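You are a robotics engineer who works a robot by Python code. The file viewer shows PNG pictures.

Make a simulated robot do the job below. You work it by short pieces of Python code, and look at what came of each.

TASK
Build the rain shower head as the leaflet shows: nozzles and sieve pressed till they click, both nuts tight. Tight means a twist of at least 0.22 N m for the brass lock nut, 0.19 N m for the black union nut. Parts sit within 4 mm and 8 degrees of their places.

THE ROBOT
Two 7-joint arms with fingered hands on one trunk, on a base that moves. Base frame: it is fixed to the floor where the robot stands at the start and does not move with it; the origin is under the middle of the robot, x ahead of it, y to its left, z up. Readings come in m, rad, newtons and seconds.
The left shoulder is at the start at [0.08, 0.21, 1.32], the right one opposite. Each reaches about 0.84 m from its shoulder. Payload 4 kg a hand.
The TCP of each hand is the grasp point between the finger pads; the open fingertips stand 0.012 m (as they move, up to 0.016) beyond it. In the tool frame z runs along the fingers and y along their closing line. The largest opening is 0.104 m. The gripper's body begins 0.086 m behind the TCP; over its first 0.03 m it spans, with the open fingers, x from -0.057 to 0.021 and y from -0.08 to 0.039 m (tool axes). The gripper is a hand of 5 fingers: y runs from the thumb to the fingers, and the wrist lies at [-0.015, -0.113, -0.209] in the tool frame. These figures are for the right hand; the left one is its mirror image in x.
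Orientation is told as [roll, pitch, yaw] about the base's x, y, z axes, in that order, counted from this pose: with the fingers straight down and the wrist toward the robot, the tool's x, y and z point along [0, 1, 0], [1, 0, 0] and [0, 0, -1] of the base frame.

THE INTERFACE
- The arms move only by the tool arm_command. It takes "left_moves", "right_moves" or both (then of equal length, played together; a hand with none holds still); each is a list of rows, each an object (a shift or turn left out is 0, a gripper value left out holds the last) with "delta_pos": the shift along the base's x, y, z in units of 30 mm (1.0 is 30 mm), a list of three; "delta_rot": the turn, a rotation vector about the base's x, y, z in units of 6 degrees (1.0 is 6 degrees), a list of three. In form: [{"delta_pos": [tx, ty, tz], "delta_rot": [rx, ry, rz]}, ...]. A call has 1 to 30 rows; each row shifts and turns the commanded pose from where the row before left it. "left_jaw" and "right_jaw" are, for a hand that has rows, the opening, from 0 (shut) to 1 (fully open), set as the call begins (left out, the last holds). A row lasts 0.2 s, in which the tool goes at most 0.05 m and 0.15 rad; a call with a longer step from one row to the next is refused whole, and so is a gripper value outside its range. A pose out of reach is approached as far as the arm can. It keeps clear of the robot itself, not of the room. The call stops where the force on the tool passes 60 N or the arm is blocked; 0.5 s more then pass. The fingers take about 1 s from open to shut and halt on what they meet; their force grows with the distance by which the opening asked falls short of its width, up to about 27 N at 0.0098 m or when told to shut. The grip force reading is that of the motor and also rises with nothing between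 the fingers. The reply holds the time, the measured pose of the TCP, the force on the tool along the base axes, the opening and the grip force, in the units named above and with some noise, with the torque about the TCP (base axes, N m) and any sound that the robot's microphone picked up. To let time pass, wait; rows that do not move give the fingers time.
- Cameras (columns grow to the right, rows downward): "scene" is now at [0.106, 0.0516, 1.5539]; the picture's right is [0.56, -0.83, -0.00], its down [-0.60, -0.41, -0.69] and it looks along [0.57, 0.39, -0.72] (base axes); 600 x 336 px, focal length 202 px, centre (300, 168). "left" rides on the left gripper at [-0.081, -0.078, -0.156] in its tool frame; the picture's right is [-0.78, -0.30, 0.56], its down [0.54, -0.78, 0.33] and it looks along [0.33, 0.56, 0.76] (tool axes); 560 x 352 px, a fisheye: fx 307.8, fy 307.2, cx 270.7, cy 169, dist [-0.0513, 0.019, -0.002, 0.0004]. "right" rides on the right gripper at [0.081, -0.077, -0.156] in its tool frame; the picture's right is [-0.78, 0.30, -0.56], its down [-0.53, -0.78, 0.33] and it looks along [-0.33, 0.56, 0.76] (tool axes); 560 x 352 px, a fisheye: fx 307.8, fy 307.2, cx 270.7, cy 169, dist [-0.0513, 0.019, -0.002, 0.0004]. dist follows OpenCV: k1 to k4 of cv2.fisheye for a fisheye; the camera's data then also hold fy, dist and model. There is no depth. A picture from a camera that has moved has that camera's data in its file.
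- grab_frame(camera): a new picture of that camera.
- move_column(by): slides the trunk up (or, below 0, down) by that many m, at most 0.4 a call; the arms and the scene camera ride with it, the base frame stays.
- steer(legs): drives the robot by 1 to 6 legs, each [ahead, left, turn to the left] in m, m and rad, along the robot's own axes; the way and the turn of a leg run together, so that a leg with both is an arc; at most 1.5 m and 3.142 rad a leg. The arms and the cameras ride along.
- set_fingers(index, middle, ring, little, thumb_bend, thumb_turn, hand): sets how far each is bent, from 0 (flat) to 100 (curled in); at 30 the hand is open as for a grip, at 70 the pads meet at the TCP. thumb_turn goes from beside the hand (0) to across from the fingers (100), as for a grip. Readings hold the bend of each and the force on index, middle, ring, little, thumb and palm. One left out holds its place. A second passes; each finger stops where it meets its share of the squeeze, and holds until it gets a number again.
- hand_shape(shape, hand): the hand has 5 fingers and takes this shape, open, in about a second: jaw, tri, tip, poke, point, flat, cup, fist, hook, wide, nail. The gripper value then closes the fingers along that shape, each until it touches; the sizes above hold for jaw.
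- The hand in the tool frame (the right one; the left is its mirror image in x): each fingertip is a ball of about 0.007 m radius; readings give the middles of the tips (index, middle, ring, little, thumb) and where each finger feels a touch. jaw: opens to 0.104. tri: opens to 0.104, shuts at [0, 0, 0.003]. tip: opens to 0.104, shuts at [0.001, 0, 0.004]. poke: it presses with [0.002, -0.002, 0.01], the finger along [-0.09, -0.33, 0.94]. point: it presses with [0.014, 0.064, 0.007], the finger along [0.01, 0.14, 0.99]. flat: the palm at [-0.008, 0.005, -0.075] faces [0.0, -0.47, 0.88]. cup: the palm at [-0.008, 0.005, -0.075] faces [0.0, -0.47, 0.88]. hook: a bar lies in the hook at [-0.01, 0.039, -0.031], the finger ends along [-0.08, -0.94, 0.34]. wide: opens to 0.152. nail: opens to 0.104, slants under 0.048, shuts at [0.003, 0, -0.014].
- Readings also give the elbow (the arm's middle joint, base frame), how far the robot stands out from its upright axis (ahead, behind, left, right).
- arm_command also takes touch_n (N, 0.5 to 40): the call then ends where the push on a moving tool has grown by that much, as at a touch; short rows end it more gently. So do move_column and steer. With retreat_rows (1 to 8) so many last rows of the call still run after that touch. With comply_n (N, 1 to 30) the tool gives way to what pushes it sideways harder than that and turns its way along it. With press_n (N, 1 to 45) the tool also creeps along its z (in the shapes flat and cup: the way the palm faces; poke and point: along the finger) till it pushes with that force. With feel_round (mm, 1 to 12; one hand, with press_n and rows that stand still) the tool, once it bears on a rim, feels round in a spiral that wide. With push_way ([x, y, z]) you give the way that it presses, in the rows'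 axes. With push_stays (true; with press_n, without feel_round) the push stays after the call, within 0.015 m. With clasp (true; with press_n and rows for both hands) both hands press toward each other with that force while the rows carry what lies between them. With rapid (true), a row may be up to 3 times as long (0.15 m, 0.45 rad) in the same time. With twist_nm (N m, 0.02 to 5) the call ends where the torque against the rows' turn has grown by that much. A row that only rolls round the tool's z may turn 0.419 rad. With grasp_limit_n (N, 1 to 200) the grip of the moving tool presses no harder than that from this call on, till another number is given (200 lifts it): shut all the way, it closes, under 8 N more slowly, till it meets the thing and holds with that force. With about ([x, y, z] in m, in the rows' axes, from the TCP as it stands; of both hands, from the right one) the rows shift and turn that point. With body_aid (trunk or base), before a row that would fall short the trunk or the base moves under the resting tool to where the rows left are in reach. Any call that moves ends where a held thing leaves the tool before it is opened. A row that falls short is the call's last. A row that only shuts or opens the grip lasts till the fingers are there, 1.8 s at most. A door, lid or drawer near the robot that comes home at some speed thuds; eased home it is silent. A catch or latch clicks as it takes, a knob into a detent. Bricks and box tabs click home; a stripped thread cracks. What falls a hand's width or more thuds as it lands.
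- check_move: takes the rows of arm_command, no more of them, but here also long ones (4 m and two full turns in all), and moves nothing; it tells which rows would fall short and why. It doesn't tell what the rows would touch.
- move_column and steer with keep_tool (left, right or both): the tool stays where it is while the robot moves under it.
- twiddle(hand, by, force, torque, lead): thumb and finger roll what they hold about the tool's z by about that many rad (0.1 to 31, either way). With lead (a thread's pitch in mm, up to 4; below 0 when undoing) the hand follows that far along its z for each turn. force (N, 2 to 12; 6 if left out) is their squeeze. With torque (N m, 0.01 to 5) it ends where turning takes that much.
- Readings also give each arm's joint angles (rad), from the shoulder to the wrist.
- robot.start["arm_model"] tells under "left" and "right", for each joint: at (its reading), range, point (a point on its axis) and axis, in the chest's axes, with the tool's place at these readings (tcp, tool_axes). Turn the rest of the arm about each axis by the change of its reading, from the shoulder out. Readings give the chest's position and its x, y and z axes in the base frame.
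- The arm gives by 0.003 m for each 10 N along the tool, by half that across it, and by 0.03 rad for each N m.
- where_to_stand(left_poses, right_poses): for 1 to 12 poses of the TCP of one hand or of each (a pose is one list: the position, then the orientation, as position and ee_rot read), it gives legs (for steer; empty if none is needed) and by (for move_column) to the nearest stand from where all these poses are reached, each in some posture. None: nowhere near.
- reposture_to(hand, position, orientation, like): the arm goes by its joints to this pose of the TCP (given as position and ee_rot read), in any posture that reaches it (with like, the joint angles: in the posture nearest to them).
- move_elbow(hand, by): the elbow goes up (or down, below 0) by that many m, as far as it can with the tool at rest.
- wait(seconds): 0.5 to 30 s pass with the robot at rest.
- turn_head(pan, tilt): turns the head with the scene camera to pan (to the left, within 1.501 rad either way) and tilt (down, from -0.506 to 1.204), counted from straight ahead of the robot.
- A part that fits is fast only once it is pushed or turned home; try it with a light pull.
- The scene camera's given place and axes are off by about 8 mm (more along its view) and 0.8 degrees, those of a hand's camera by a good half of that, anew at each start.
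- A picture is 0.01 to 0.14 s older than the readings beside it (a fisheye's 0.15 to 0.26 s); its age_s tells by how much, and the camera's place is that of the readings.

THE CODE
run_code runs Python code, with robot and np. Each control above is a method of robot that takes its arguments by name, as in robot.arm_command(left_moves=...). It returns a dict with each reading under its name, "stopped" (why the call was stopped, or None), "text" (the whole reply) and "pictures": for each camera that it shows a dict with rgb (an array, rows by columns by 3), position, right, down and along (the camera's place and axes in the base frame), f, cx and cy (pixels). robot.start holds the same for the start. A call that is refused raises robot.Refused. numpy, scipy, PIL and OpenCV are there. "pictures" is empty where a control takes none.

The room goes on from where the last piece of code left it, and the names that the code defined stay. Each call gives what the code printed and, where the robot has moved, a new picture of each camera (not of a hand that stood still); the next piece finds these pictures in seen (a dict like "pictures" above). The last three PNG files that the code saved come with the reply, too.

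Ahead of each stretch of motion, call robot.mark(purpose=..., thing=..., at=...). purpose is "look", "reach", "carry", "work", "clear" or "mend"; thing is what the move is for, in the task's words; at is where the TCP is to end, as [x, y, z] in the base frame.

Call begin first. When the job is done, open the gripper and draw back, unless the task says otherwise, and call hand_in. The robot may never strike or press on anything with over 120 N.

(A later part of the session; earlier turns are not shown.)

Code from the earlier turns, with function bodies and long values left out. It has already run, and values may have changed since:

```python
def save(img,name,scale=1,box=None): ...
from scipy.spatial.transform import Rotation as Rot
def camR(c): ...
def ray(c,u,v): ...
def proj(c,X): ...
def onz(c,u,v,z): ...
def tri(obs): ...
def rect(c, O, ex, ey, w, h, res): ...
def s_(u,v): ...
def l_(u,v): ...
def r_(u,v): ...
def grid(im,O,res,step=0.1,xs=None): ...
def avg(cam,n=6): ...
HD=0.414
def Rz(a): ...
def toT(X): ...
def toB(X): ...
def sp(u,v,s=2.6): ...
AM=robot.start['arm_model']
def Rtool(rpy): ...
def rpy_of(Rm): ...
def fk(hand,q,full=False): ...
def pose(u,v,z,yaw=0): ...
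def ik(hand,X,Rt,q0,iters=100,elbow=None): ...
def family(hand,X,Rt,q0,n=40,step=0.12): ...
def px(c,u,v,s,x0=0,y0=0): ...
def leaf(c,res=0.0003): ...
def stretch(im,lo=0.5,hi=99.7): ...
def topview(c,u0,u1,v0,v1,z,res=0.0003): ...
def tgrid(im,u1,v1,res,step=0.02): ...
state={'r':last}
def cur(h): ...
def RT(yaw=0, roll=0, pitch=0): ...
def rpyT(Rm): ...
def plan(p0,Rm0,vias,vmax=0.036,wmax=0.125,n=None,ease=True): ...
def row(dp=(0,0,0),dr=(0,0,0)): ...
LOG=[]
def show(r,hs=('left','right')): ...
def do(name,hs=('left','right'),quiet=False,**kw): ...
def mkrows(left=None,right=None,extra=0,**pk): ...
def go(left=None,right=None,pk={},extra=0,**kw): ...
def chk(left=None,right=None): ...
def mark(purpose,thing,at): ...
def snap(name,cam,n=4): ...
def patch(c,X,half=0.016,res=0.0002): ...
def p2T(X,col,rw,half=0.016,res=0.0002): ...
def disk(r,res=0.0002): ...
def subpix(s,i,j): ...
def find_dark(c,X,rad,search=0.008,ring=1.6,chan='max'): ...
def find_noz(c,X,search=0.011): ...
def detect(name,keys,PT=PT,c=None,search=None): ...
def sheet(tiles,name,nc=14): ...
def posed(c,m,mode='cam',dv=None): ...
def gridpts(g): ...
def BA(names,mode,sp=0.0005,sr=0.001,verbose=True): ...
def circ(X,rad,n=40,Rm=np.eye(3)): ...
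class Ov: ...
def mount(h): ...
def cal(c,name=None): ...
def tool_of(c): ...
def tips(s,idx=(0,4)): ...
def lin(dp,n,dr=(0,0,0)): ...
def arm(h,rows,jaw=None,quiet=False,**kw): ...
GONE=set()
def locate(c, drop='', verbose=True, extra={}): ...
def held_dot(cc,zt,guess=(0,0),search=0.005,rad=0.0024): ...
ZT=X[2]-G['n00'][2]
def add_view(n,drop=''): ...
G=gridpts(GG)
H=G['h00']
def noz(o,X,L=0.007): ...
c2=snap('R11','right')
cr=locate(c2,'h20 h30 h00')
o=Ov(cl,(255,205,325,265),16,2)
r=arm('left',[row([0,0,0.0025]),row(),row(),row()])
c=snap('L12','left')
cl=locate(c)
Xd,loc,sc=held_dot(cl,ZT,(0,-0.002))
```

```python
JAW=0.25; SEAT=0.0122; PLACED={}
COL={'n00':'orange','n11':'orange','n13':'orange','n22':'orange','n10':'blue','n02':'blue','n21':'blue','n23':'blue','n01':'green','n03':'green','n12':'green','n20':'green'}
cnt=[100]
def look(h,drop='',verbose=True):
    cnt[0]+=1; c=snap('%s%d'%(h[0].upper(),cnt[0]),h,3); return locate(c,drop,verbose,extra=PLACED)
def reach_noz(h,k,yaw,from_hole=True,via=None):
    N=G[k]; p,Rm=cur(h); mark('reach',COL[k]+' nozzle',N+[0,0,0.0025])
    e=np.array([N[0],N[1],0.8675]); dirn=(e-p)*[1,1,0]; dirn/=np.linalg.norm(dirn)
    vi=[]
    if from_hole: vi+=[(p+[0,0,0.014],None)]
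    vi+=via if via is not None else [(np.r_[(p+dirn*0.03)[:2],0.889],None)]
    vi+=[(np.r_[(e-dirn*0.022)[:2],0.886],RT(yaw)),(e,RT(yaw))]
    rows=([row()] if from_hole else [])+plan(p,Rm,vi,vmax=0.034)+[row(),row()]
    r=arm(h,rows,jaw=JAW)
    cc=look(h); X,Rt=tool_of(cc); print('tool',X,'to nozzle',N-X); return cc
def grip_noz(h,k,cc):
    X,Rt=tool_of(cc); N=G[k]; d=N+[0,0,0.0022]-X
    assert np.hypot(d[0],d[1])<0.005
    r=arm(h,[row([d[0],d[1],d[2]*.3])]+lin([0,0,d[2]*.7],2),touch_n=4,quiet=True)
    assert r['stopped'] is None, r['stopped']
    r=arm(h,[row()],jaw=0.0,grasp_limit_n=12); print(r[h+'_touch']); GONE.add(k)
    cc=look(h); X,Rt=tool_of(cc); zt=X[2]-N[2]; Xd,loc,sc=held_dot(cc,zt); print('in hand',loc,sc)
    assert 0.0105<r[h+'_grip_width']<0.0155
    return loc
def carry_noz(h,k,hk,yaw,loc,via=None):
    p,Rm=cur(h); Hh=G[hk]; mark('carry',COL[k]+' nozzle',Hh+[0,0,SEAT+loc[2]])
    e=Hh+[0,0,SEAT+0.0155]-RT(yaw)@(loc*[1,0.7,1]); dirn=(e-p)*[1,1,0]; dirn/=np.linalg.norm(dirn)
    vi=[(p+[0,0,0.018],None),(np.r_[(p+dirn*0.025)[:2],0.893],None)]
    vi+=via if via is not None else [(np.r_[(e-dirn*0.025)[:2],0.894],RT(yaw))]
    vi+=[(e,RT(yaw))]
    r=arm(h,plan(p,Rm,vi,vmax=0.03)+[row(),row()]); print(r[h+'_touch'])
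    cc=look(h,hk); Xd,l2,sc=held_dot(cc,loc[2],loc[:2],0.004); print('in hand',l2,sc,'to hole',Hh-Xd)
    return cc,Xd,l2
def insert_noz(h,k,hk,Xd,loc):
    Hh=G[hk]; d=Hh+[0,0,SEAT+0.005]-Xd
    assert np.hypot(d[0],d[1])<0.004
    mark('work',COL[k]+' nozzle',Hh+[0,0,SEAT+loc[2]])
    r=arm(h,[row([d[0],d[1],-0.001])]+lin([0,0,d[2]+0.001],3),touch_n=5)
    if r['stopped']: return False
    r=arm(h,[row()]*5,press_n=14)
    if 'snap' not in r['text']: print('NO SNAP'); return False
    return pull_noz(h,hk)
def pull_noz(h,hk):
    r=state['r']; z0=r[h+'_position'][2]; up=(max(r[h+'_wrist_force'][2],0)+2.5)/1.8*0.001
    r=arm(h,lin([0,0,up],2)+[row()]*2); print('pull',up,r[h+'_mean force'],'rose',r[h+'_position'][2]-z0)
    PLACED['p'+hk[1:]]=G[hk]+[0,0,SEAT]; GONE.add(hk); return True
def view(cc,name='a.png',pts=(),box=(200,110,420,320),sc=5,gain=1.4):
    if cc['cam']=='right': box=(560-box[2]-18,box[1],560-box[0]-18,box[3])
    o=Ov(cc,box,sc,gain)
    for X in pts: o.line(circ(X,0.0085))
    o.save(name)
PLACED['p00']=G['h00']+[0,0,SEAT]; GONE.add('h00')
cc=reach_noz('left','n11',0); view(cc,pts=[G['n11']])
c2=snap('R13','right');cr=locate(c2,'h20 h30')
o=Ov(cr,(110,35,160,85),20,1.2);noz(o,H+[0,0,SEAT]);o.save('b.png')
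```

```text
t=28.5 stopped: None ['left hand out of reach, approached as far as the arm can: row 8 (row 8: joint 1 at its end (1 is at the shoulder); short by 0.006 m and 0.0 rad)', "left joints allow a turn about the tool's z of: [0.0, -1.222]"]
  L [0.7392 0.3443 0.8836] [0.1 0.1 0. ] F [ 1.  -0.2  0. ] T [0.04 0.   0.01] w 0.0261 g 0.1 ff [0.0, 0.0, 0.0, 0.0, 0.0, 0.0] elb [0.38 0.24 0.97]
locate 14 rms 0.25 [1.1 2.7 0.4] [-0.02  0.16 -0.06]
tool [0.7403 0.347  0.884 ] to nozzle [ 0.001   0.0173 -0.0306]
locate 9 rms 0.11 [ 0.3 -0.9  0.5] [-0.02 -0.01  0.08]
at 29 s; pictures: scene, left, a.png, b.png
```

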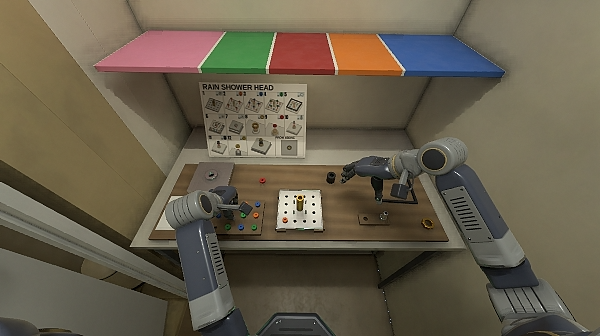

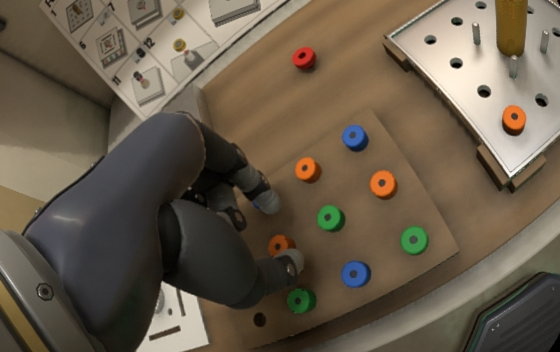

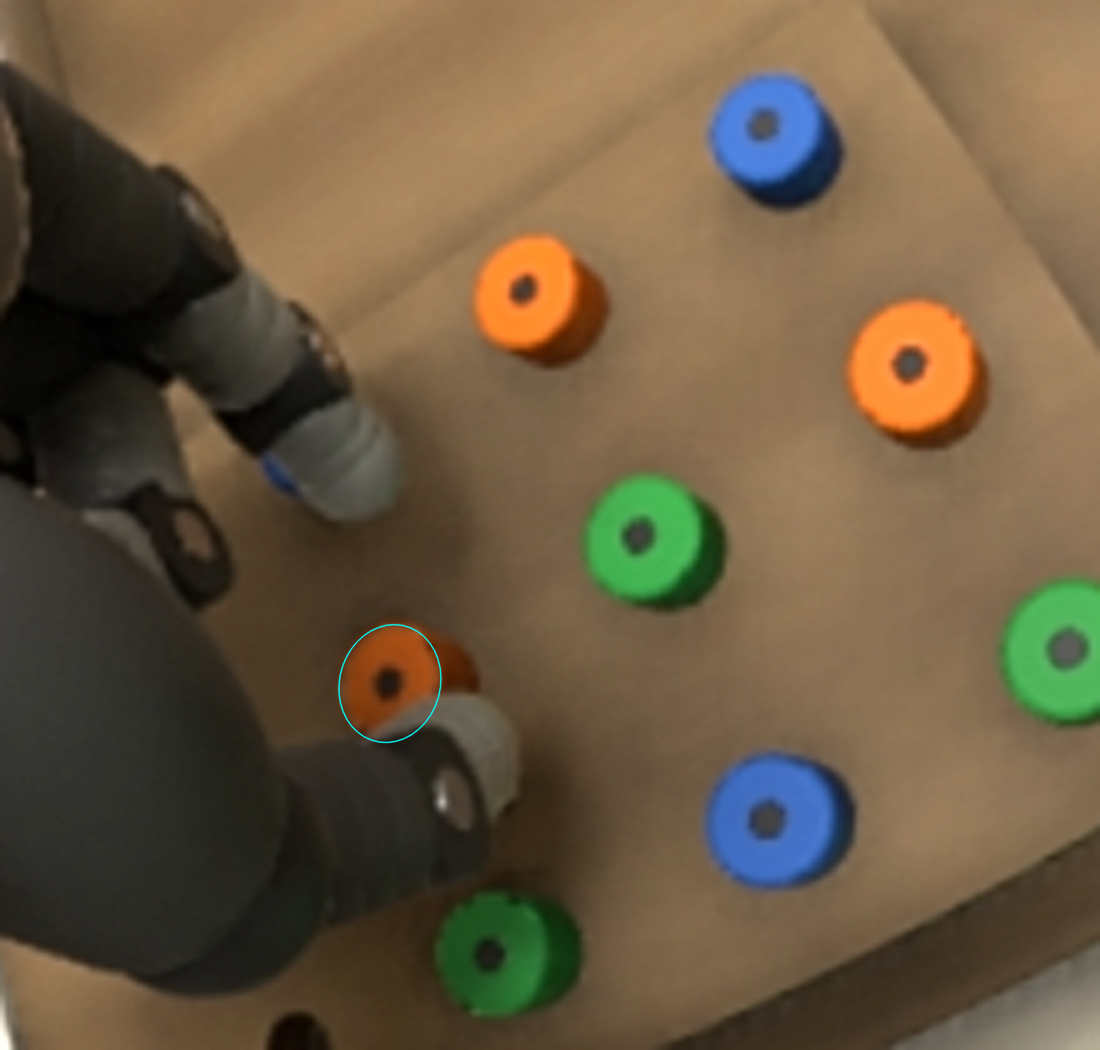

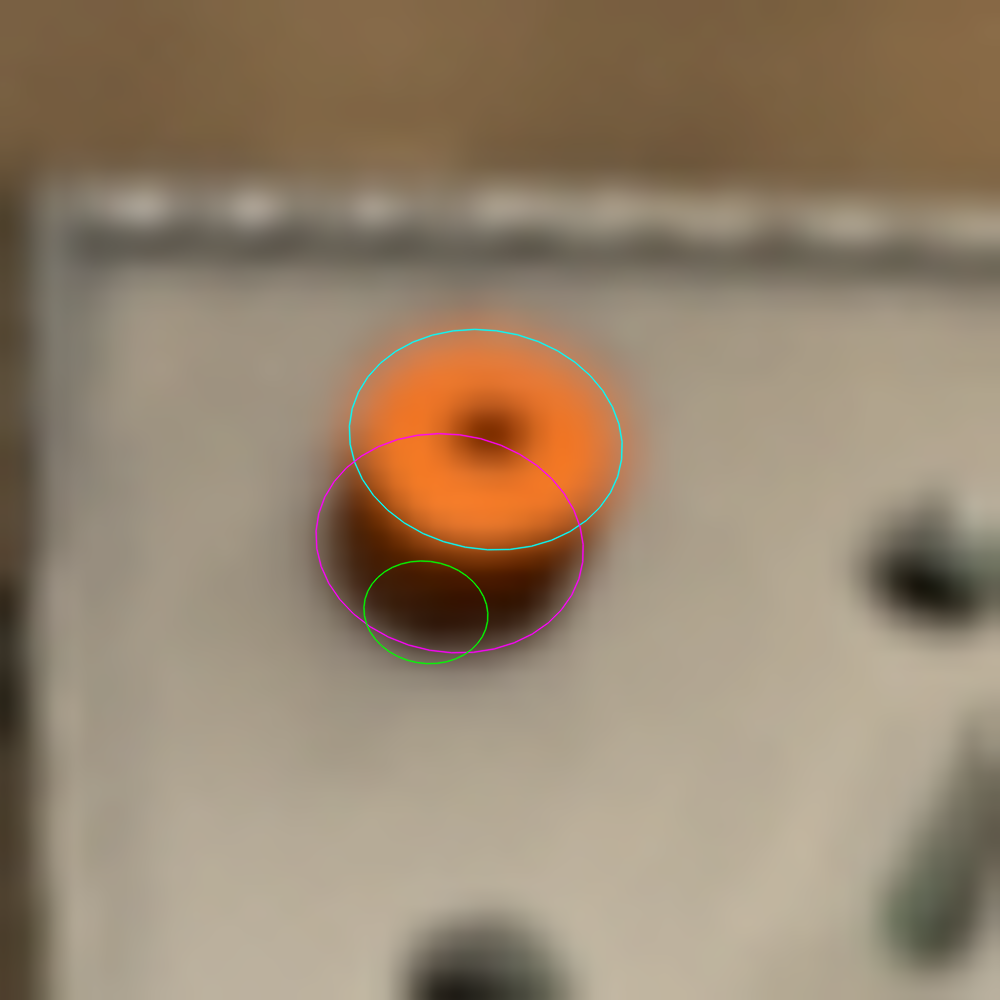

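```python
for n,l in LOG: print(n,l['left_joint angles'],toT(l['left_elbow']).round(2))
def chest(r=None):
    r=r or state['r']; return np.array(r['chest position']),np.array(r['chest axes']).T
def toC(XT,Rt):
    p,A=chest(); return A.T@(toB(XT)-p),A.T@Rz(HD)@Rt
def fromC(X):
    p,A=chest(); return toT(p+X@A.T)
q=np.array(state['r']['left_joint angles'])
print(fromC(fk('left',q)[0]),cur('left')[0])
fam=family('left',*toC(*cur('left')),q,n=40,step=0.15)
for m,qq,e in fam[::2]: print('%.2f'%m,qq.round(2),fromC(e).round(2))
chk(left=[([G['n11'][0],G['n11'][1],0.8675],RT(0))])
```

```text
wait [1.438, 0.852, -0.719, 2.012, 1.0, -1.843, -0.047] [0.38 0.57 1.11]
wait [1.438, 0.852, -0.719, 2.012, 1.0, -1.843, -0.047] [0.38 0.57 1.11]
move_column [1.435, 0.853, -0.716, 2.014, 1.0, -1.847, -0.047] [0.38 0.57 1.04]
hand_shape [1.436, 0.852, -0.716, 2.014, 1.0, -1.845, -0.047] [0.38 0.57 1.04]
arm_command [1.574, 0.11, -1.34, 2.128, 0.229, -1.51, -0.138] [0.35 0.38 0.95]
move_elbow [1.576, 0.11, -1.34, 2.126, 0.229, -1.508, -0.14] [0.35 0.38 0.95]
arm_command [1.517, -0.211, -1.072, 2.018, 0.117, -1.342, -0.501] [0.35 0.28 0.96]
arm_command [1.504, -0.23, -1.052, 1.986, 0.112, -1.302, -0.522] [0.34 0.27 0.96]
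arm_command [1.506, -0.229, -1.052, 1.986, 0.112, -1.302, -0.52] [0.35 0.28 0.96]
arm_command [1.508, -0.454, -1.805, 1.854, -0.562, -1.288, 0.143] [0.34 0.23 0.98]
arm_command [1.473, -0.4, -1.78, 1.829, -0.531, -1.255, 0.188] [0.34 0.24 0.97]
arm_command [1.457, -0.386, -1.761, 1.808, -0.52, -1.229, 0.202] [0.33 0.25 0.97]
arm_command [1.433, -0.367, -1.74, 1.796, -0.51, -1.201, 0.222] [0.33 0.25 0.97]
arm_command [1.435, -0.368, -1.74, 1.796, -0.511, -1.203, 0.22] [0.33 0.25 0.97]
arm_command [1.44, -0.375, -1.744, 1.798, -0.515, -1.211, 0.213] [0.33 0.25 0.97]
arm_command [1.442, -0.377, -1.744, 1.801, -0.517, -1.216, 0.209] [0.33 0.25 0.97]
arm_command [1.841, -0.38, -1.564, 1.962, -0.148, -1.337, -0.412] [0.38 0.24 0.97]
[0.7359 0.3451 0.885 ] [0.7392 0.3443 0.8836]
0.00 [ 1.86 -0.39 -1.58  1.95 -0.15 -1.33 -0.42] [0.38 0.24 0.97]
left hand would fall short: row 1 (row 1: joint 1 at its end (1 is at the shoulder); short by 0.009 m and 0.0 rad; another posture of the arm reaches the last pose; with body_aid the robot looks for a place from which the rows are in reach)
left fingertips at the last pose, as now bent (base frame): [[0.549, 0.642, 0.862], [0.523, 0.641, 0.914], [0.514, 0.654, 0.921], [0.508, 0.665, 0.928], [0.512, 0.626, 0.863]]
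at 29 s; pictures: scene
```

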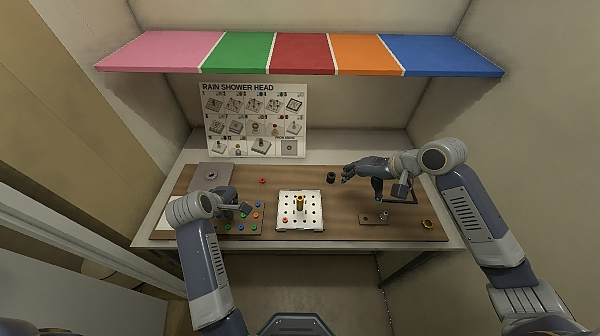

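```python
def track(h,q,path):
    q=np.array(q,float); out=[]
    for X,Rt in path:
        q,e=ik(h,X,Rt,q,20); out.append(q)
    return np.array(out)
def simpath(h,q0,X1,R1,n=30):
    X0,Rm=fk(h,q0); rv=Rot.from_matrix(R1@Rm.T).as_rotvec()
    return track(h,q0,[(X0+(X1-X0)*t,Rot.from_rotvec(rv*t).as_matrix()@Rm) for t in np.linspace(0,1,n)[1:]])
for h,idx in (('left',[(3,4),(5,6),(8,9),(15,16)]),('right',[(3,4)])):
  for a,b in idx:
    qa=LOG[a][1][h+'_joint angles'];qb=LOG[b][1][h+'_joint angles']
    print(h,simpath(h,qa,*fk(h,qb))[-1].round(2),qb)
def swivel_opts(h,XT,Rt,seed=[1.0,0.7,-0.9,1.7,0.5,-1.3,0]):
    fam=family(h,*toC(XT,Rt),seed,n=22,step=0.15)
    fam.sort(key=lambda a:fromC(a[2])[1]); return fam
tgt=np.array([G['n11'][0],G['n11'][1],0.8836])
for m,qq,e in swivel_opts('left',tgt,RT(0))[::2]:
    path=np.array([fromC(fk('left',q+(qq-q)*t)[0]) for t in np.linspace(0,1,21)])
    print('%.2f'%m,qq.round(2),fromC(e).round(2),'dev',(path.min(0)-path[0]).round(3),(path.max(0)-path[0]).round(3))
```

```text
left [ 1.53  0.09 -1.29  2.13  0.22 -1.51 -0.15] [1.574, 0.11, -1.34, 2.128, 0.229, -1.51, -0.138]
left [ 1.6  -0.25 -1.13  2.02  0.1  -1.35 -0.54] [1.517, -0.211, -1.072, 2.018, 0.117, -1.342, -0.501]
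left [ 1.46 -0.62 -1.64  1.85 -0.64 -1.19 -0.  ] [1.508, -0.454, -1.805, 1.854, -0.562, -1.288, 0.143]
left [ 1.87 -0.23 -1.69  1.96 -0.08 -1.35 -0.26] [1.841, -0.38, -1.564, 1.962, -0.148, -1.337, -0.412]
right [ 1.04  1.75 -1.95  1.79  1.87 -0.54 -0.31] [1.082, 1.616, -1.834, 1.794, 1.716, -0.67, -0.255]
0.63 [-0.95  0.14  1.13  1.94  0.01 -1.36 -0.23] [0.37 0.31 0.95] dev [-0.085 -0.001 -0.07 ] [0.005 0.089 0.   ]
0.63 [-0.75  0.1   0.91  1.94  0.03 -1.36 -0.18] [0.37 0.33 0.95] dev [-0.083 -0.002 -0.07 ] [0.005 0.074 0.   ]
0.63 [-0.55  0.08  0.69  1.94  0.04 -1.36 -0.15] [0.37 0.34 0.95] dev [-0.079 -0.003 -0.068] [0.005 0.063 0.   ]
0.63 [-0.35  0.07  0.48  1.94  0.05 -1.36 -0.13] [0.37 0.34 0.95] dev [-0.074 -0.003 -0.065] [0.005 0.054 0.   ]
0.63 [-0.14  0.07  0.26  1.94  0.06 -1.36 -0.12] [0.37 0.35 0.95] dev [-0.068 -0.003 -0.062] [0.005 0.046 0.   ]
0.63 [ 0.07  0.07  0.04  1.94  0.07 -1.36 -0.1 ] [0.37 0.35 0.95] dev [-0.062 -0.003 -0.057] [0.005 0.039 0.   ]
0.63 [ 0.27  0.07 -0.17  1.94  0.07 -1.36 -0.09] [0.36 0.35 0.95] dev [-0.055 -0.003 -0.053] [0.005 0.033 0.   ]
0.63 [ 0.48  0.07 -0.39  1.94  0.08 -1.36 -0.07] [0.36 0.36 0.95] dev [-0.048 -0.003 -0.047] [0.005 0.028 0.   ]
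0.63 [ 0.69  0.08 -0.61  1.94  0.09 -1.36 -0.06] [0.36 0.36 0.95] dev [-0.04  -0.002 -0.041] [0.005 0.024 0.   ]
0.63 [ 0.89  0.09 -0.82  1.94  0.1  -1.35 -0.03] [0.36 0.37 0.95] dev [-0.033 -0.002 -0.035] [0.005 0.021 0.   ]
0.63 [ 1.09  0.12 -1.04  1.94  0.12 -1.35  0.  ] [0.36 0.38 0.95] dev [-0.025 -0.001 -0.029] [0.005 0.02  0.   ]
0.63 [ 1.18  0.15 -1.16  1.94  0.13 -1.35  0.03] [0.36 0.39 0.95] dev [-0.021 -0.001 -0.026] [0.005 0.019 0.   ]
0.54 [ 1.33  0.24 -1.37  1.94  0.17 -1.33  0.13] [0.36 0.42 0.96] dev [-0.014 -0.    -0.02 ] [0.005 0.019 0.   ]
0.48 [ 1.39  0.39 -1.53  1.94  0.24 -1.3   0.28] [0.37 0.47 0.97] dev [-0.009  0.    -0.016] [0.005 0.019 0.   ]
0.49 [ 1.38  0.57 -1.65  1.94  0.31 -1.25  0.47] [0.38 0.52 1.  ] dev [-0.005  0.    -0.014] [0.005 0.019 0.   ]
0.53 [ 1.34  0.76 -1.75  1.94  0.38 -1.19  0.65] [0.39 0.56 1.04] dev [-0.002  0.    -0.013] [0.005 0.019 0.   ]
0.55 [ 1.32  0.85 -1.8   1.94  0.4  -1.15  0.75] [0.4  0.58 1.06] dev [-0.     0.    -0.013] [0.005 0.019 0.   ]
0.58 [ 1.29  0.94 -1.84  1.94  0.43 -1.11  0.84] [0.42 0.59 1.08] dev [ 0.     0.    -0.013] [0.005 0.019 0.   ]
0.32 [ 0.95  1.58 -2.25  1.94  0.46 -0.79  1.64] [0.53 0.6  1.27] dev [-0.012 -0.04  -0.028] [0.01  0.019 0.   ]
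0.37 [ 1.    1.51 -2.19  1.94  0.48 -0.83  1.53] [0.51 0.61 1.25] dev [-0.008 -0.032 -0.024] [0.01  0.019 0.   ]
0.43 [ 1.05  1.44 -2.14  1.94  0.48 -0.87  1.43] [0.5  0.62 1.22] dev [-0.005 -0.024 -0.021] [0.009 0.019 0.   ]
0.48 [ 1.1   1.37 -2.09  1.94  0.49 -0.91  1.33] [0.49 0.62 1.2 ] dev [-0.003 -0.017 -0.018] [0.008 0.019 0.   ]
at 29 s; pictures: none, as the robot has not moved
```

```python
def pick_posture(h,XT,Rt,elbow_v=None,elbow_z=None,seed=[1.2,0.7,-1.5,1.8,0.4,-1.2,0.5]):
    fam=[f for f in family(h,*toC(XT,Rt),seed,n=30,step=0.07) if f[1][1]>0.2]
    f=min(fam,key=lambda a:abs(fromC(a[2])[2]-elbow_z) if elbow_z else abs(fromC(a[2])[1]-elbow_v)); return f[1],fromC(f[2])
def repost(h,XT,Rt,like):
    return do('reposture_to',hs=[h],hand=h,position=[float(x) for x in toB(XT)],orientation=[float(x) for x in rpy_of(Rz(HD)@Rt)],like=[float(x) for x in like])
mark('mend','left elbow, for the orange nozzle',np.r_[G['n11'][:2],0.905])
r=go(left=[(cur('left')[0]+[0,0,0.025],None)])
tgt=np.r_[G['n11'][:2],0.905]
qq,e=pick_posture('left',tgt,RT(0),elbow_z=1.05); q=np.array(r['left_joint angles'])
path=np.array([fromC(fk('left',q+(qq-q)*t)[0]) for t in np.linspace(0,1,21)]); print(qq,e,path.min(0),path.max(0))
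r=repost('left',tgt,RT(0),qq); print(r['left_joint angles'],r['stands out'])
```

```text
t=29.0 stopped: None ['left hand out of reach, approached as far as the arm can: row 1 (row 1: joint 1 at its end (1 is at the shoulder); short by 0.02 m and 0.0 rad)', "left joints allow a turn about the tool's z of: [0.0, -1.222]"]
  L [0.7385 0.3443 0.8878] [-0.   0.1  0.1] F [ 0.2  0.2 -0.1] T [-0.01 -0.01 -0.02] w 0.0261 g 0.1 ff [0.1, 0.0, 0.0, 0.0, 0.1, 0.2] elb [0.38 0.23 0.98]
[ 1.3078  0.8147 -1.7051  1.9768  0.4293 -1.2374  0.6818] [0.4037 0.5683 1.0469] [0.7309 0.3441 0.8791] [0.7412 0.3644 0.905 ]
t=31.8 stopped: None []
  L [0.7419 0.3645 0.9048] [ 0.1 -0.1  0.2] F [0.6 0.1 0.8] T [-0.01  0.02  0.01] w 0.0261 g 0.0 ff [0.0, 0.1, 0.1, 0.0, 0.0, 0.0] elb [0.4  0.56 1.04]
[1.319, 0.768, -1.693, 1.991, 0.4, -1.264, 0.651] [0.555, 0.27, 0.495, 0.482]
at 32 s; pictures: scene, left
```

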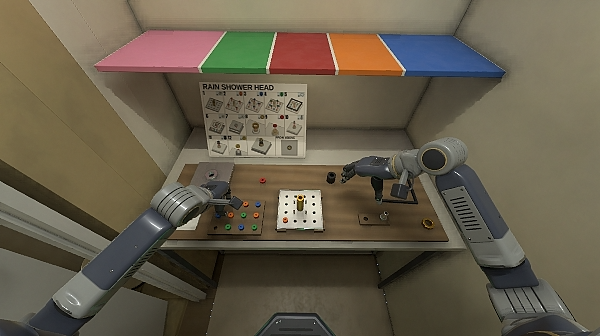

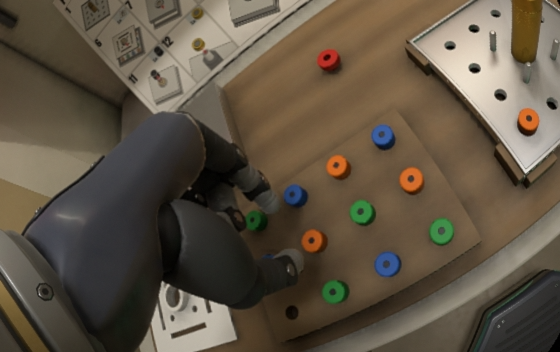

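```python
def predict(h,rows):
    q=np.array(state['r'][h+'_joint angles']); X,Rt=fk(h,q); p,A=chest(); path=[]
    for rw in rows:
        for s in range(3):
            X=X+A.T@np.array(rw['delta_pos'])*0.01; Rt=Rot.from_rotvec(A.T@np.array(rw['delta_rot'])*np.radians(2)).as_matrix()@Rt; path.append((X,Rt))
    Q=track(h,q,path); E=np.array([fromC(fk(h,x,True)[2][3]) for x in Q]); rg=np.array(AM[h]['range'])
    return Q,E,np.minimum(Q-rg[:,0],rg[:,1]-Q).min()
def safe(**rows):
    t=robot.check_move(**rows)['text']
    if 'every row is in reach' not in t: raise Exception(t)
    for k,rw in rows.items():
        Q,E,m=predict(k[:-6],rw)
        if E[:,1].min()<-0.315 or E[:,1].max()>0.615: raise Exception('elbow near the wall: %s %s'%(E[:,1].min(),E[:,1].max()))
        if Q[:,1].min()<0.2: print('WARN q2 low',Q[:,1].min())
_arm=arm
def arm(h,rows,jaw=None,quiet=False,**kw):
    if sum(np.linalg.norm(x['delta_pos']) for x in rows)*0.03>0.03: safe(**{h+'_moves':rows})
    return _arm(h,rows,jaw,quiet,**kw)
def show(r,hs=('left','right')):
    extra=[l for l in r['text'].split('\n') if not l.startswith(('left_','right_','clock','trunk travel','robot x','stands out','chest ','head pan','left joints allow','right joints allow','stopped'))]
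    print('t=%.1f'%r['clock'],'STOP: '+r['stopped'] if r['stopped'] else '',extra or '')
    for h in hs:
        print(' ',h[0].upper(),toT(r[h+'_position']),rpyT(Rz(-HD)@Rtool(r[h+'_ee_rot'])).round(1),'F',toT(r[h+'_wrist_force']).round(1),'T',toT(r[h+'_torque']).round(2),'w',r[h+'_grip_width'],'g',r[h+'_gripper_force'],'elb',toT(r[h+'_elbow']).round(2),'q',np.round(r[h+'_joint angles'],2))
mark('reach','orange nozzle',G['n11']+[0,0,0.0025])
r=arm('left',plan(*cur('left'),[(np.r_[G['n11'][:2],0.8675],RT(0))],vmax=0.02)+[row(),row()])
cc=look('left');print(G['n11']-tool_of(cc)[0])
loc=grip_noz('left','n11',cc)
cc,Xd,loc=carry_noz('left','n11','h30',0,loc); view(cc,pts=[Xd])
```

```text
t=33.1  
  L [0.7425 0.3644 0.866 ] [-0.1 -0.1 -0.5] F [ 0.1  0.1 -0.1] T [ 0.01  0.01 -0.03] w 0.0261 g 0.1 elb [0.38 0.55 1.02] q [ 1.38  0.72 -1.79  1.91  0.34 -1.15  0.63]
locate 11 rms 0.11 [-0.4  1.3  0.5] [ 0.08  0.05 -0.05]
[-0.0009 -0.0014 -0.0131]
t=35.4  
  L [0.7414 0.364  0.8562] [-0.1 -0.1 -0.5] F [2.7 0.4 1.4] T [ 0.   -0.02  0.02] w 0.0114 g 11.7 elb [0.38 0.55 1.03] q [ 1.39  0.71 -1.82  1.9   0.31 -1.12  0.65]
[[-0.0005, 0.007, 0.0056], None, None, None, [0.0011, -0.0083, 0.0036]]
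locate 10 rms 0.29 [-0.3 -0.4  0.4] [ 0.07  0.04 -0.07]
in hand [ 0.0011 -0.0014  0.0032] 55.902765219776995
t=38.2  
  L [0.8215 0.1817 0.8755] [0.1 0.2 0.1] F [-0.3  0.1  0.1] T [ 0.01 -0.01  0.03] w 0.0101 g 12.0 elb [0.55 0.45 1.04] q [ 0.39  0.8  -1.35  1.52  0.24 -1.34  1.02]
[[-0.0011, 0.0066, 0.0052], None, None, None, [0.0, -0.0094, 0.0034]]
locate 11 rms 0.22 [ 0.8  1.  -0.1] [0.17 0.09 0.03]
in hand [ 0.0008 -0.0026  0.0032] 47.80118458157733 to hole [ 0.0019 -0.001  -0.0275]
at 38 s; pictures: scene, left, a.png
```

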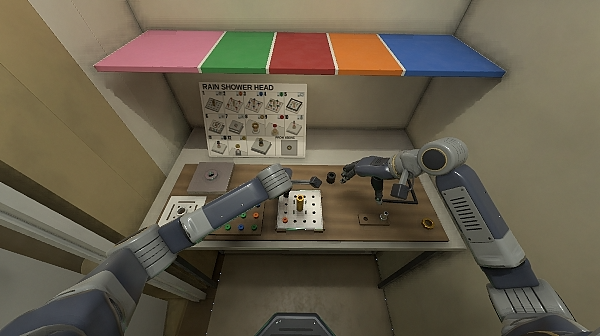

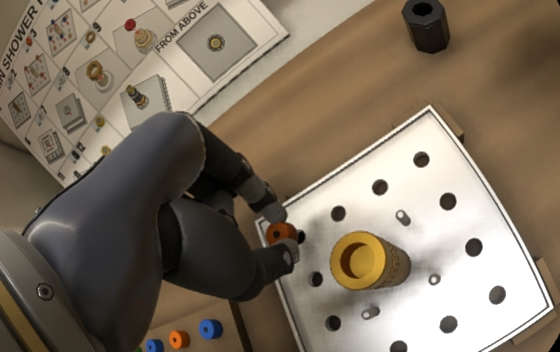

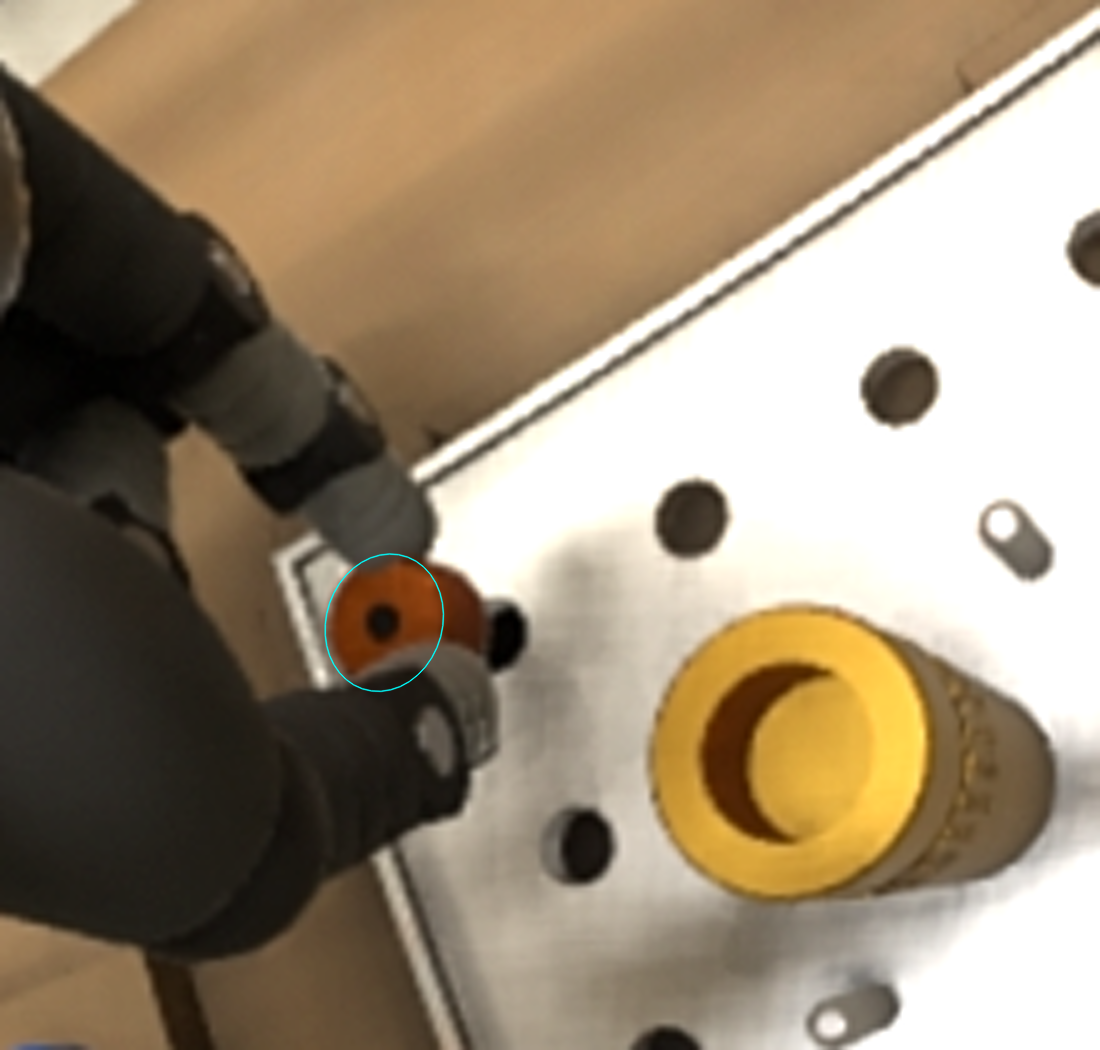

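```python
STEMVIEW=cc
ok=insert_noz('left','n11','h30',Xd,loc); print(ok)
cc=look('left'); view(cc,pts=[G['h30']+[0,0,SEAT]]); print(held_dot(cc,tool_of(cc)[0][2]-G['h30'][2]-SEAT)[0]-G['h30'])
```

```text
t=39.4  
  L [0.8229 0.1795 0.8674] [0.1 0.1 0.1] F [-0.8  0.8  2.2] T [0.06 0.03 0.  ] w 0.0101 g 12.0 elb [0.55 0.45 1.03] q [ 0.38  0.79 -1.35  1.49  0.23 -1.31  1.03]
t=40.6  
  L [0.8228 0.1792 0.861 ] [-0.1  0.1  0. ] F [ 0.3 -0.3 12.2] T [-0.01 -0.01  0.  ] w 0.011 g 12.3 elb [0.55 0.45 1.03] q [ 0.38  0.78 -1.36  1.48  0.21 -1.29  1.03]
NO SNAP
False
locate 11 rms 0.30 [1.6 0.8 0.1] [0.16 0.03 0.11]
[ 0.0023 -0.0007  0.0122]
at 41 s; pictures: scene, left, a.png
```

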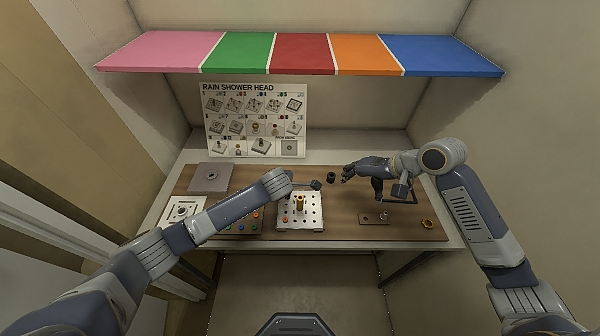

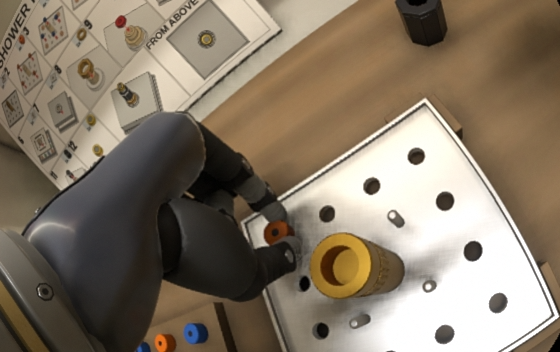

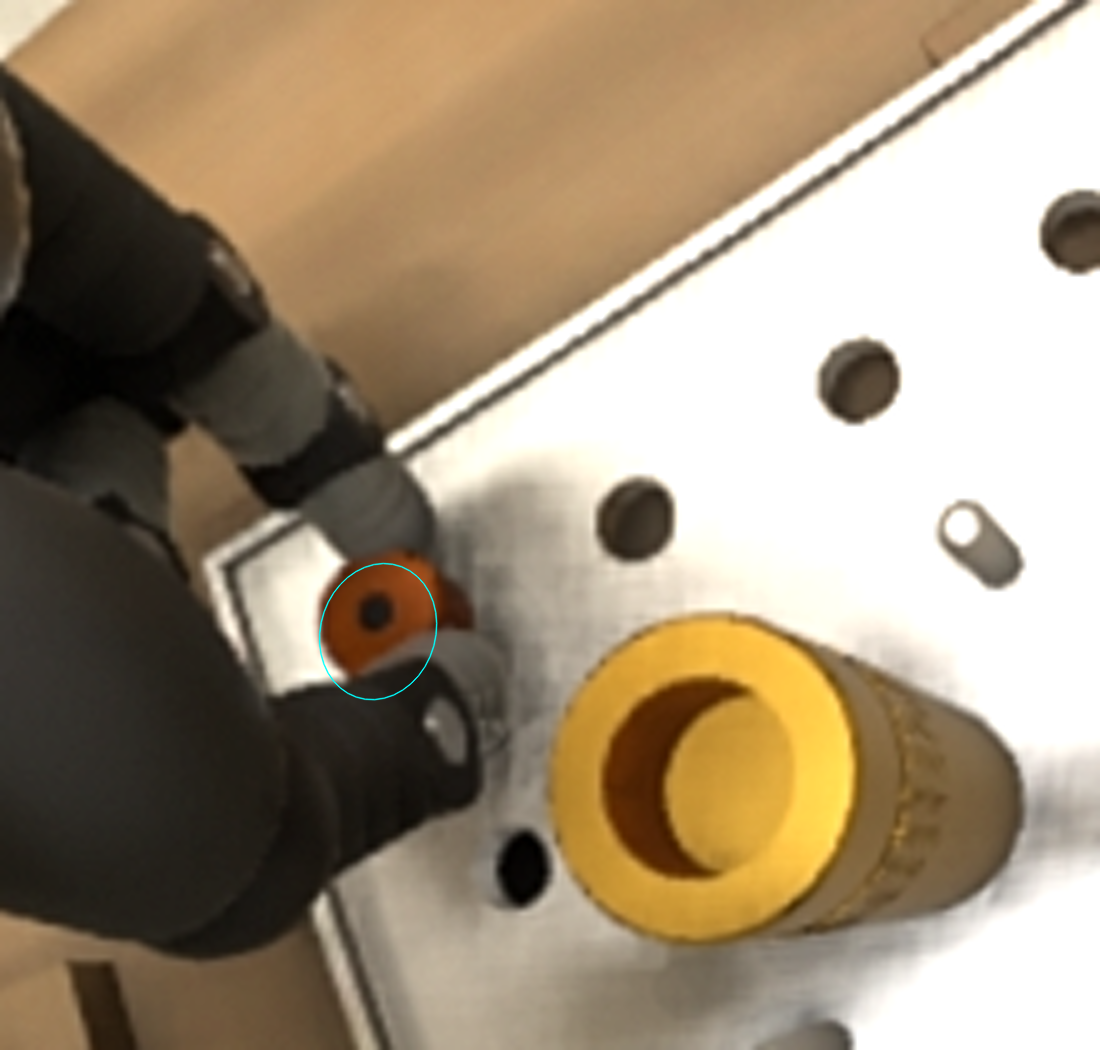

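```python
r=state['r'];print(r['left_touch'],r['left_finger forces'],r['left_fingertips'])
H=G['h30']
cr=look('right','h20 h30')
q=proj(cr,toB(H+[0,0,0.012])).astype(int)
o=Ov(cr,(q[0]-30,q[1]-25,q[0]+30,q[1]+25),18,1.6);noz(o,H+[0,0,SEAT]);o.save('a.png')
o=Ov(cc,(250,200,320,260),16,2);noz(o,H+[0,0,SEAT]);o.save('b.png')
o=Ov(STEMVIEW,(250,200,320,260),16,2);noz(o,Xd);o.line(circ(H,0.0048));o.save('c.png')
```

```text
[[-0.0007, 0.0068, 0.0038], None, None, None, [-0.0001, -0.0084, 0.002]] [11.5, 0.0, 0.1, 0.0, 12.5, 0.1] [[-0.0019, 0.0108, 0.0041], [0.0078, -0.0025, -0.0591], [0.0249, -0.0046, -0.0665], [0.0368, -0.0049, -0.0715], [-0.0023, -0.0142, 0.0029]]
locate 9 rms 0.12 [ 0.6 -0.6 -0. ] [-0.06 -0.05  0.08]
at 41 s; pictures: a.png, b.png, c.png
```

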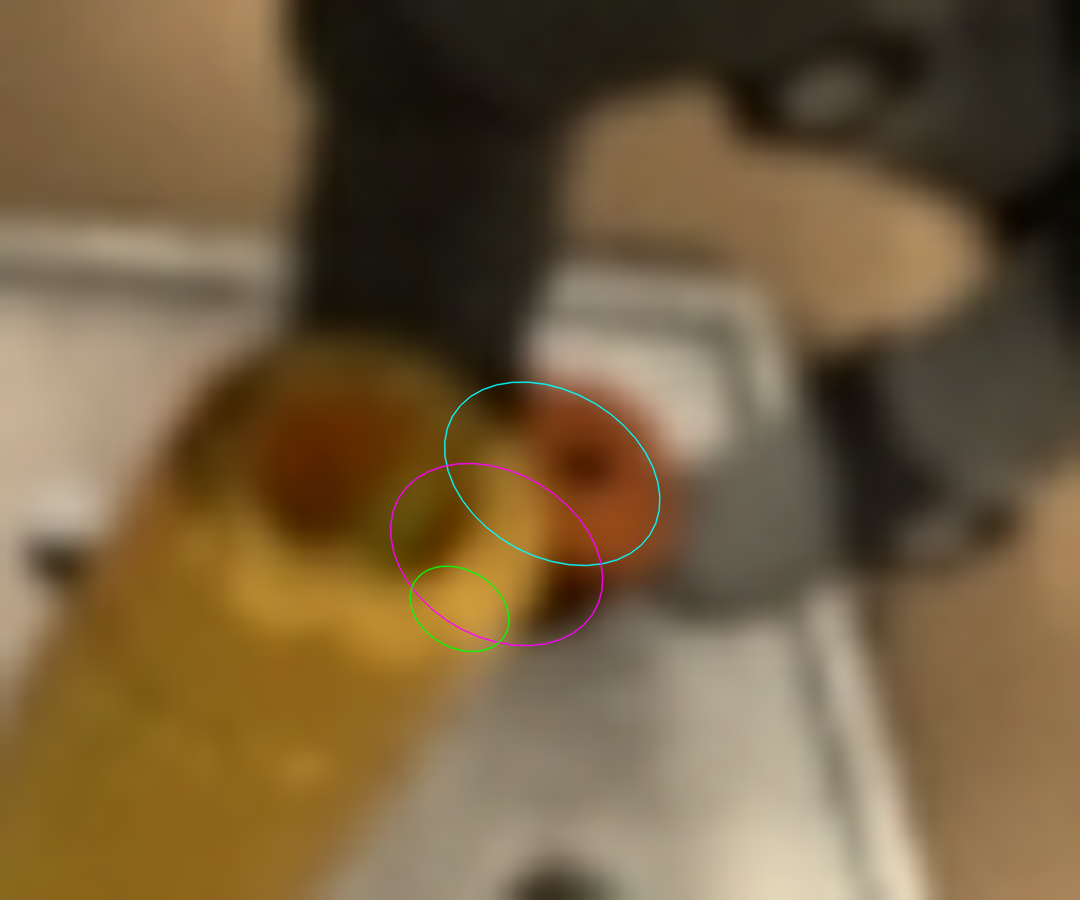

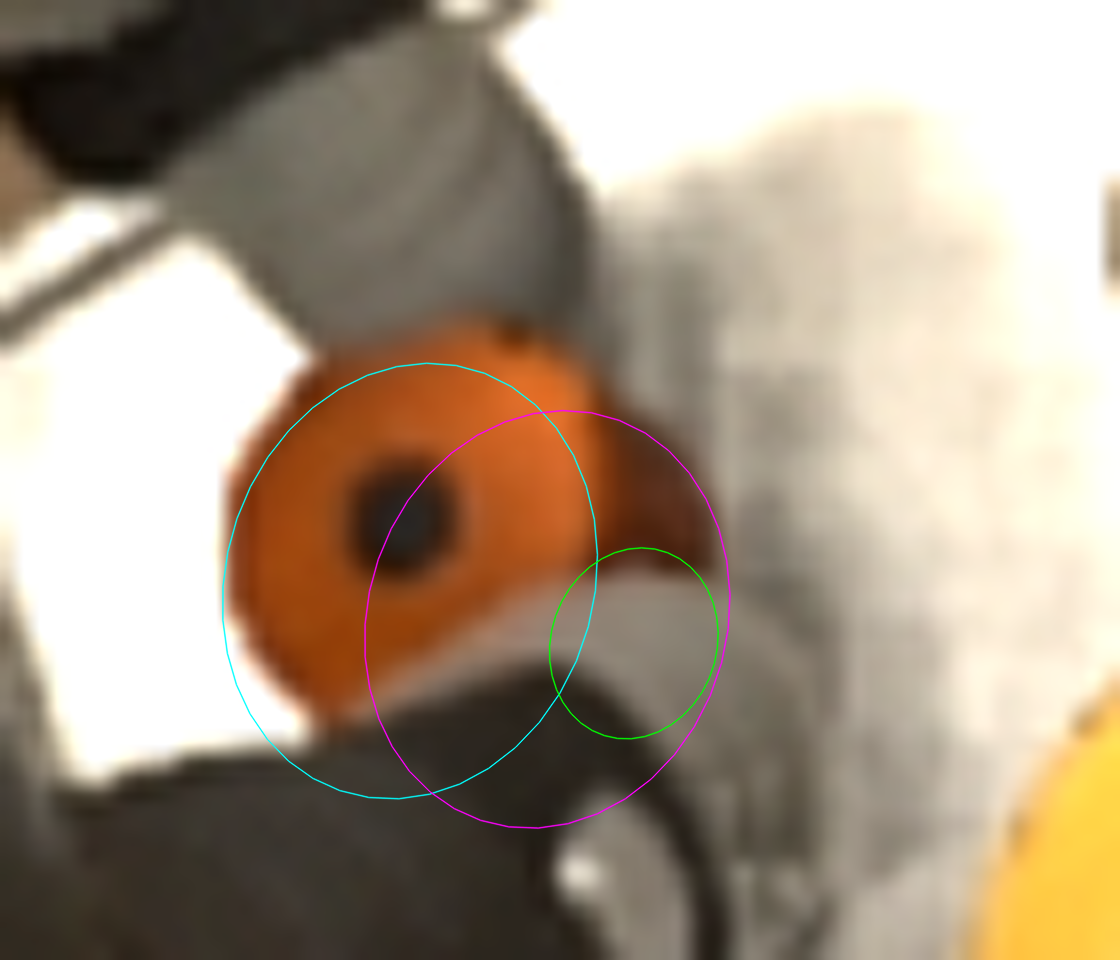

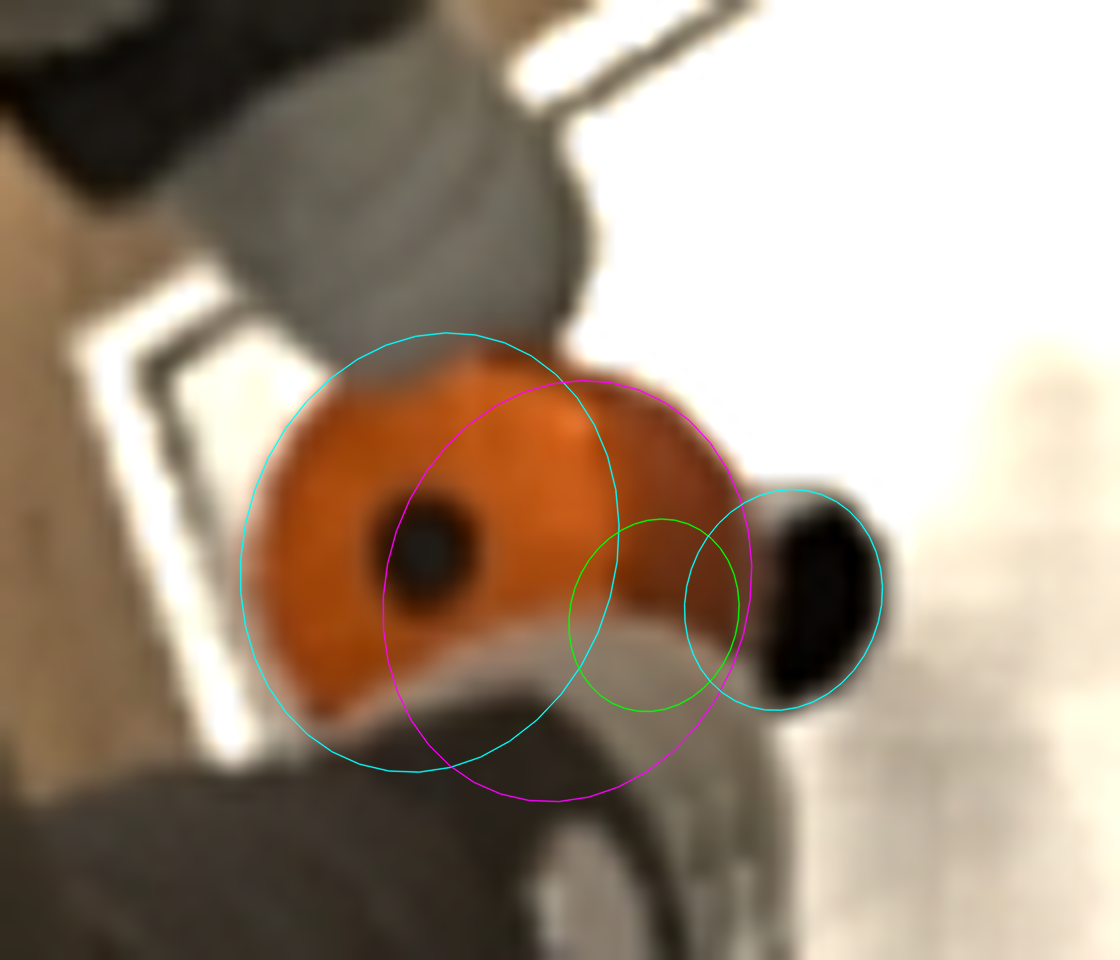

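```python
X,e=tri([px(cc,403,520,16,250,200),px(cr,583,463,18,q[0]-30,q[1]-25)]);print(toT(X)-H,e)
print(tool_of(cc)[0]-H, (toT(X)-tool_of(cc)[0])@tool_of(cc)[1])
# how well do the holes and the seated nozzle agree in the last views?
for c_ in (STEMVIEW,cc):
    print({k:((find_dark(c_,G[k],0.0048,0.002)[0]-G[k])[:2]*1000).round(1).tolist() for k in G if k[0]=='h' and k not in GONE and 8<proj(c_,toB(G[k]))[1]<343})
    print({k:((find_dark(c_,G[k],0.0024,0.003,1.8)[0]-G[k])[:2]*1000).round(1).tolist() for k in G if k[0]=='n' and k not in GONE and 8<proj(c_,toB(G[k]))[1]<346})
```

```text
[-0.0006 -0.0036  0.0178] [[-0.0, 0.4], [0.2, 0.1]]
[ 0.0028 -0.0025  0.0165] [-0.001  -0.0034 -0.0013]
{'h02': [-0.1, 0.1], 'h03': [-0.1, 0.0], 'h10': [0.1, -0.2], 'h13': [-0.0, -0.0], 'h20': [-0.0, -0.5], 'h23': [0.0, 0.0], 'h30': [0.1, -0.8], 'h31': [0.3, -0.1], 'h32': [0.1, 0.0], 'h33': [-0.0, -0.0]}
{'n22': [-0.1, 0.1], 'n23': [-0.1, -0.2]}
{'h02': [-0.1, 0.2], 'h03': [-0.1, 0.0], 'h10': [0.1, -0.3], 'h13': [-0.1, -0.0], 'h20': [-0.2, -0.8], 'h23': [0.0, 0.0], 'h30': [-14.6, -5.0], 'h31': [0.3, -0.1], 'h32': [0.1, -0.0], 'h33': [0.0, 0.1]}
{'n22': [-0.1, 0.1], 'n23': [-0.1, -0.0]}
at 41 s; pictures: none, as the robot has not moved
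```

```python
r=arm('left',lin([-0.002,0.002,0],2)+[row()]*3,press_n=14);print(r['left_touch'],r['left_fingertips'])
cc=look('left');print(tool_of(cc)[0]-H)
o=Ov(cc,(250,200,320,260),16,2);noz(o,H+[0,0,SEAT]);o.save('b.png')
```

```text
t=41.7  ['heard: snap']
  L [0.8223 0.1798 0.8578] [-0.2 -0.3 -0.1] F [ 1.6 -1.5 12.8] T [-0.03 -0.12  0.  ] w 0.0098 g 12.2 elb [0.55 0.45 1.03] q [ 0.4   0.76 -1.37  1.48  0.2  -1.28  1.03]
[[-0.0025, 0.0086, 0.0072], None, None, None, [-0.001, -0.0088, 0.0026]] [[-0.0026, 0.0104, 0.005], [0.0078, -0.0025, -0.0591], [0.0249, -0.0046, -0.0665], [0.0368, -0.0049, -0.0715], [-0.0018, -0.014, 0.002]]
locate 11 rms 0.37 [1.5 1.5 0.2] [0.17 0.04 0.1 ]
[ 0.0022 -0.0013  0.0134]
at 42 s; pictures: scene, b.png
```

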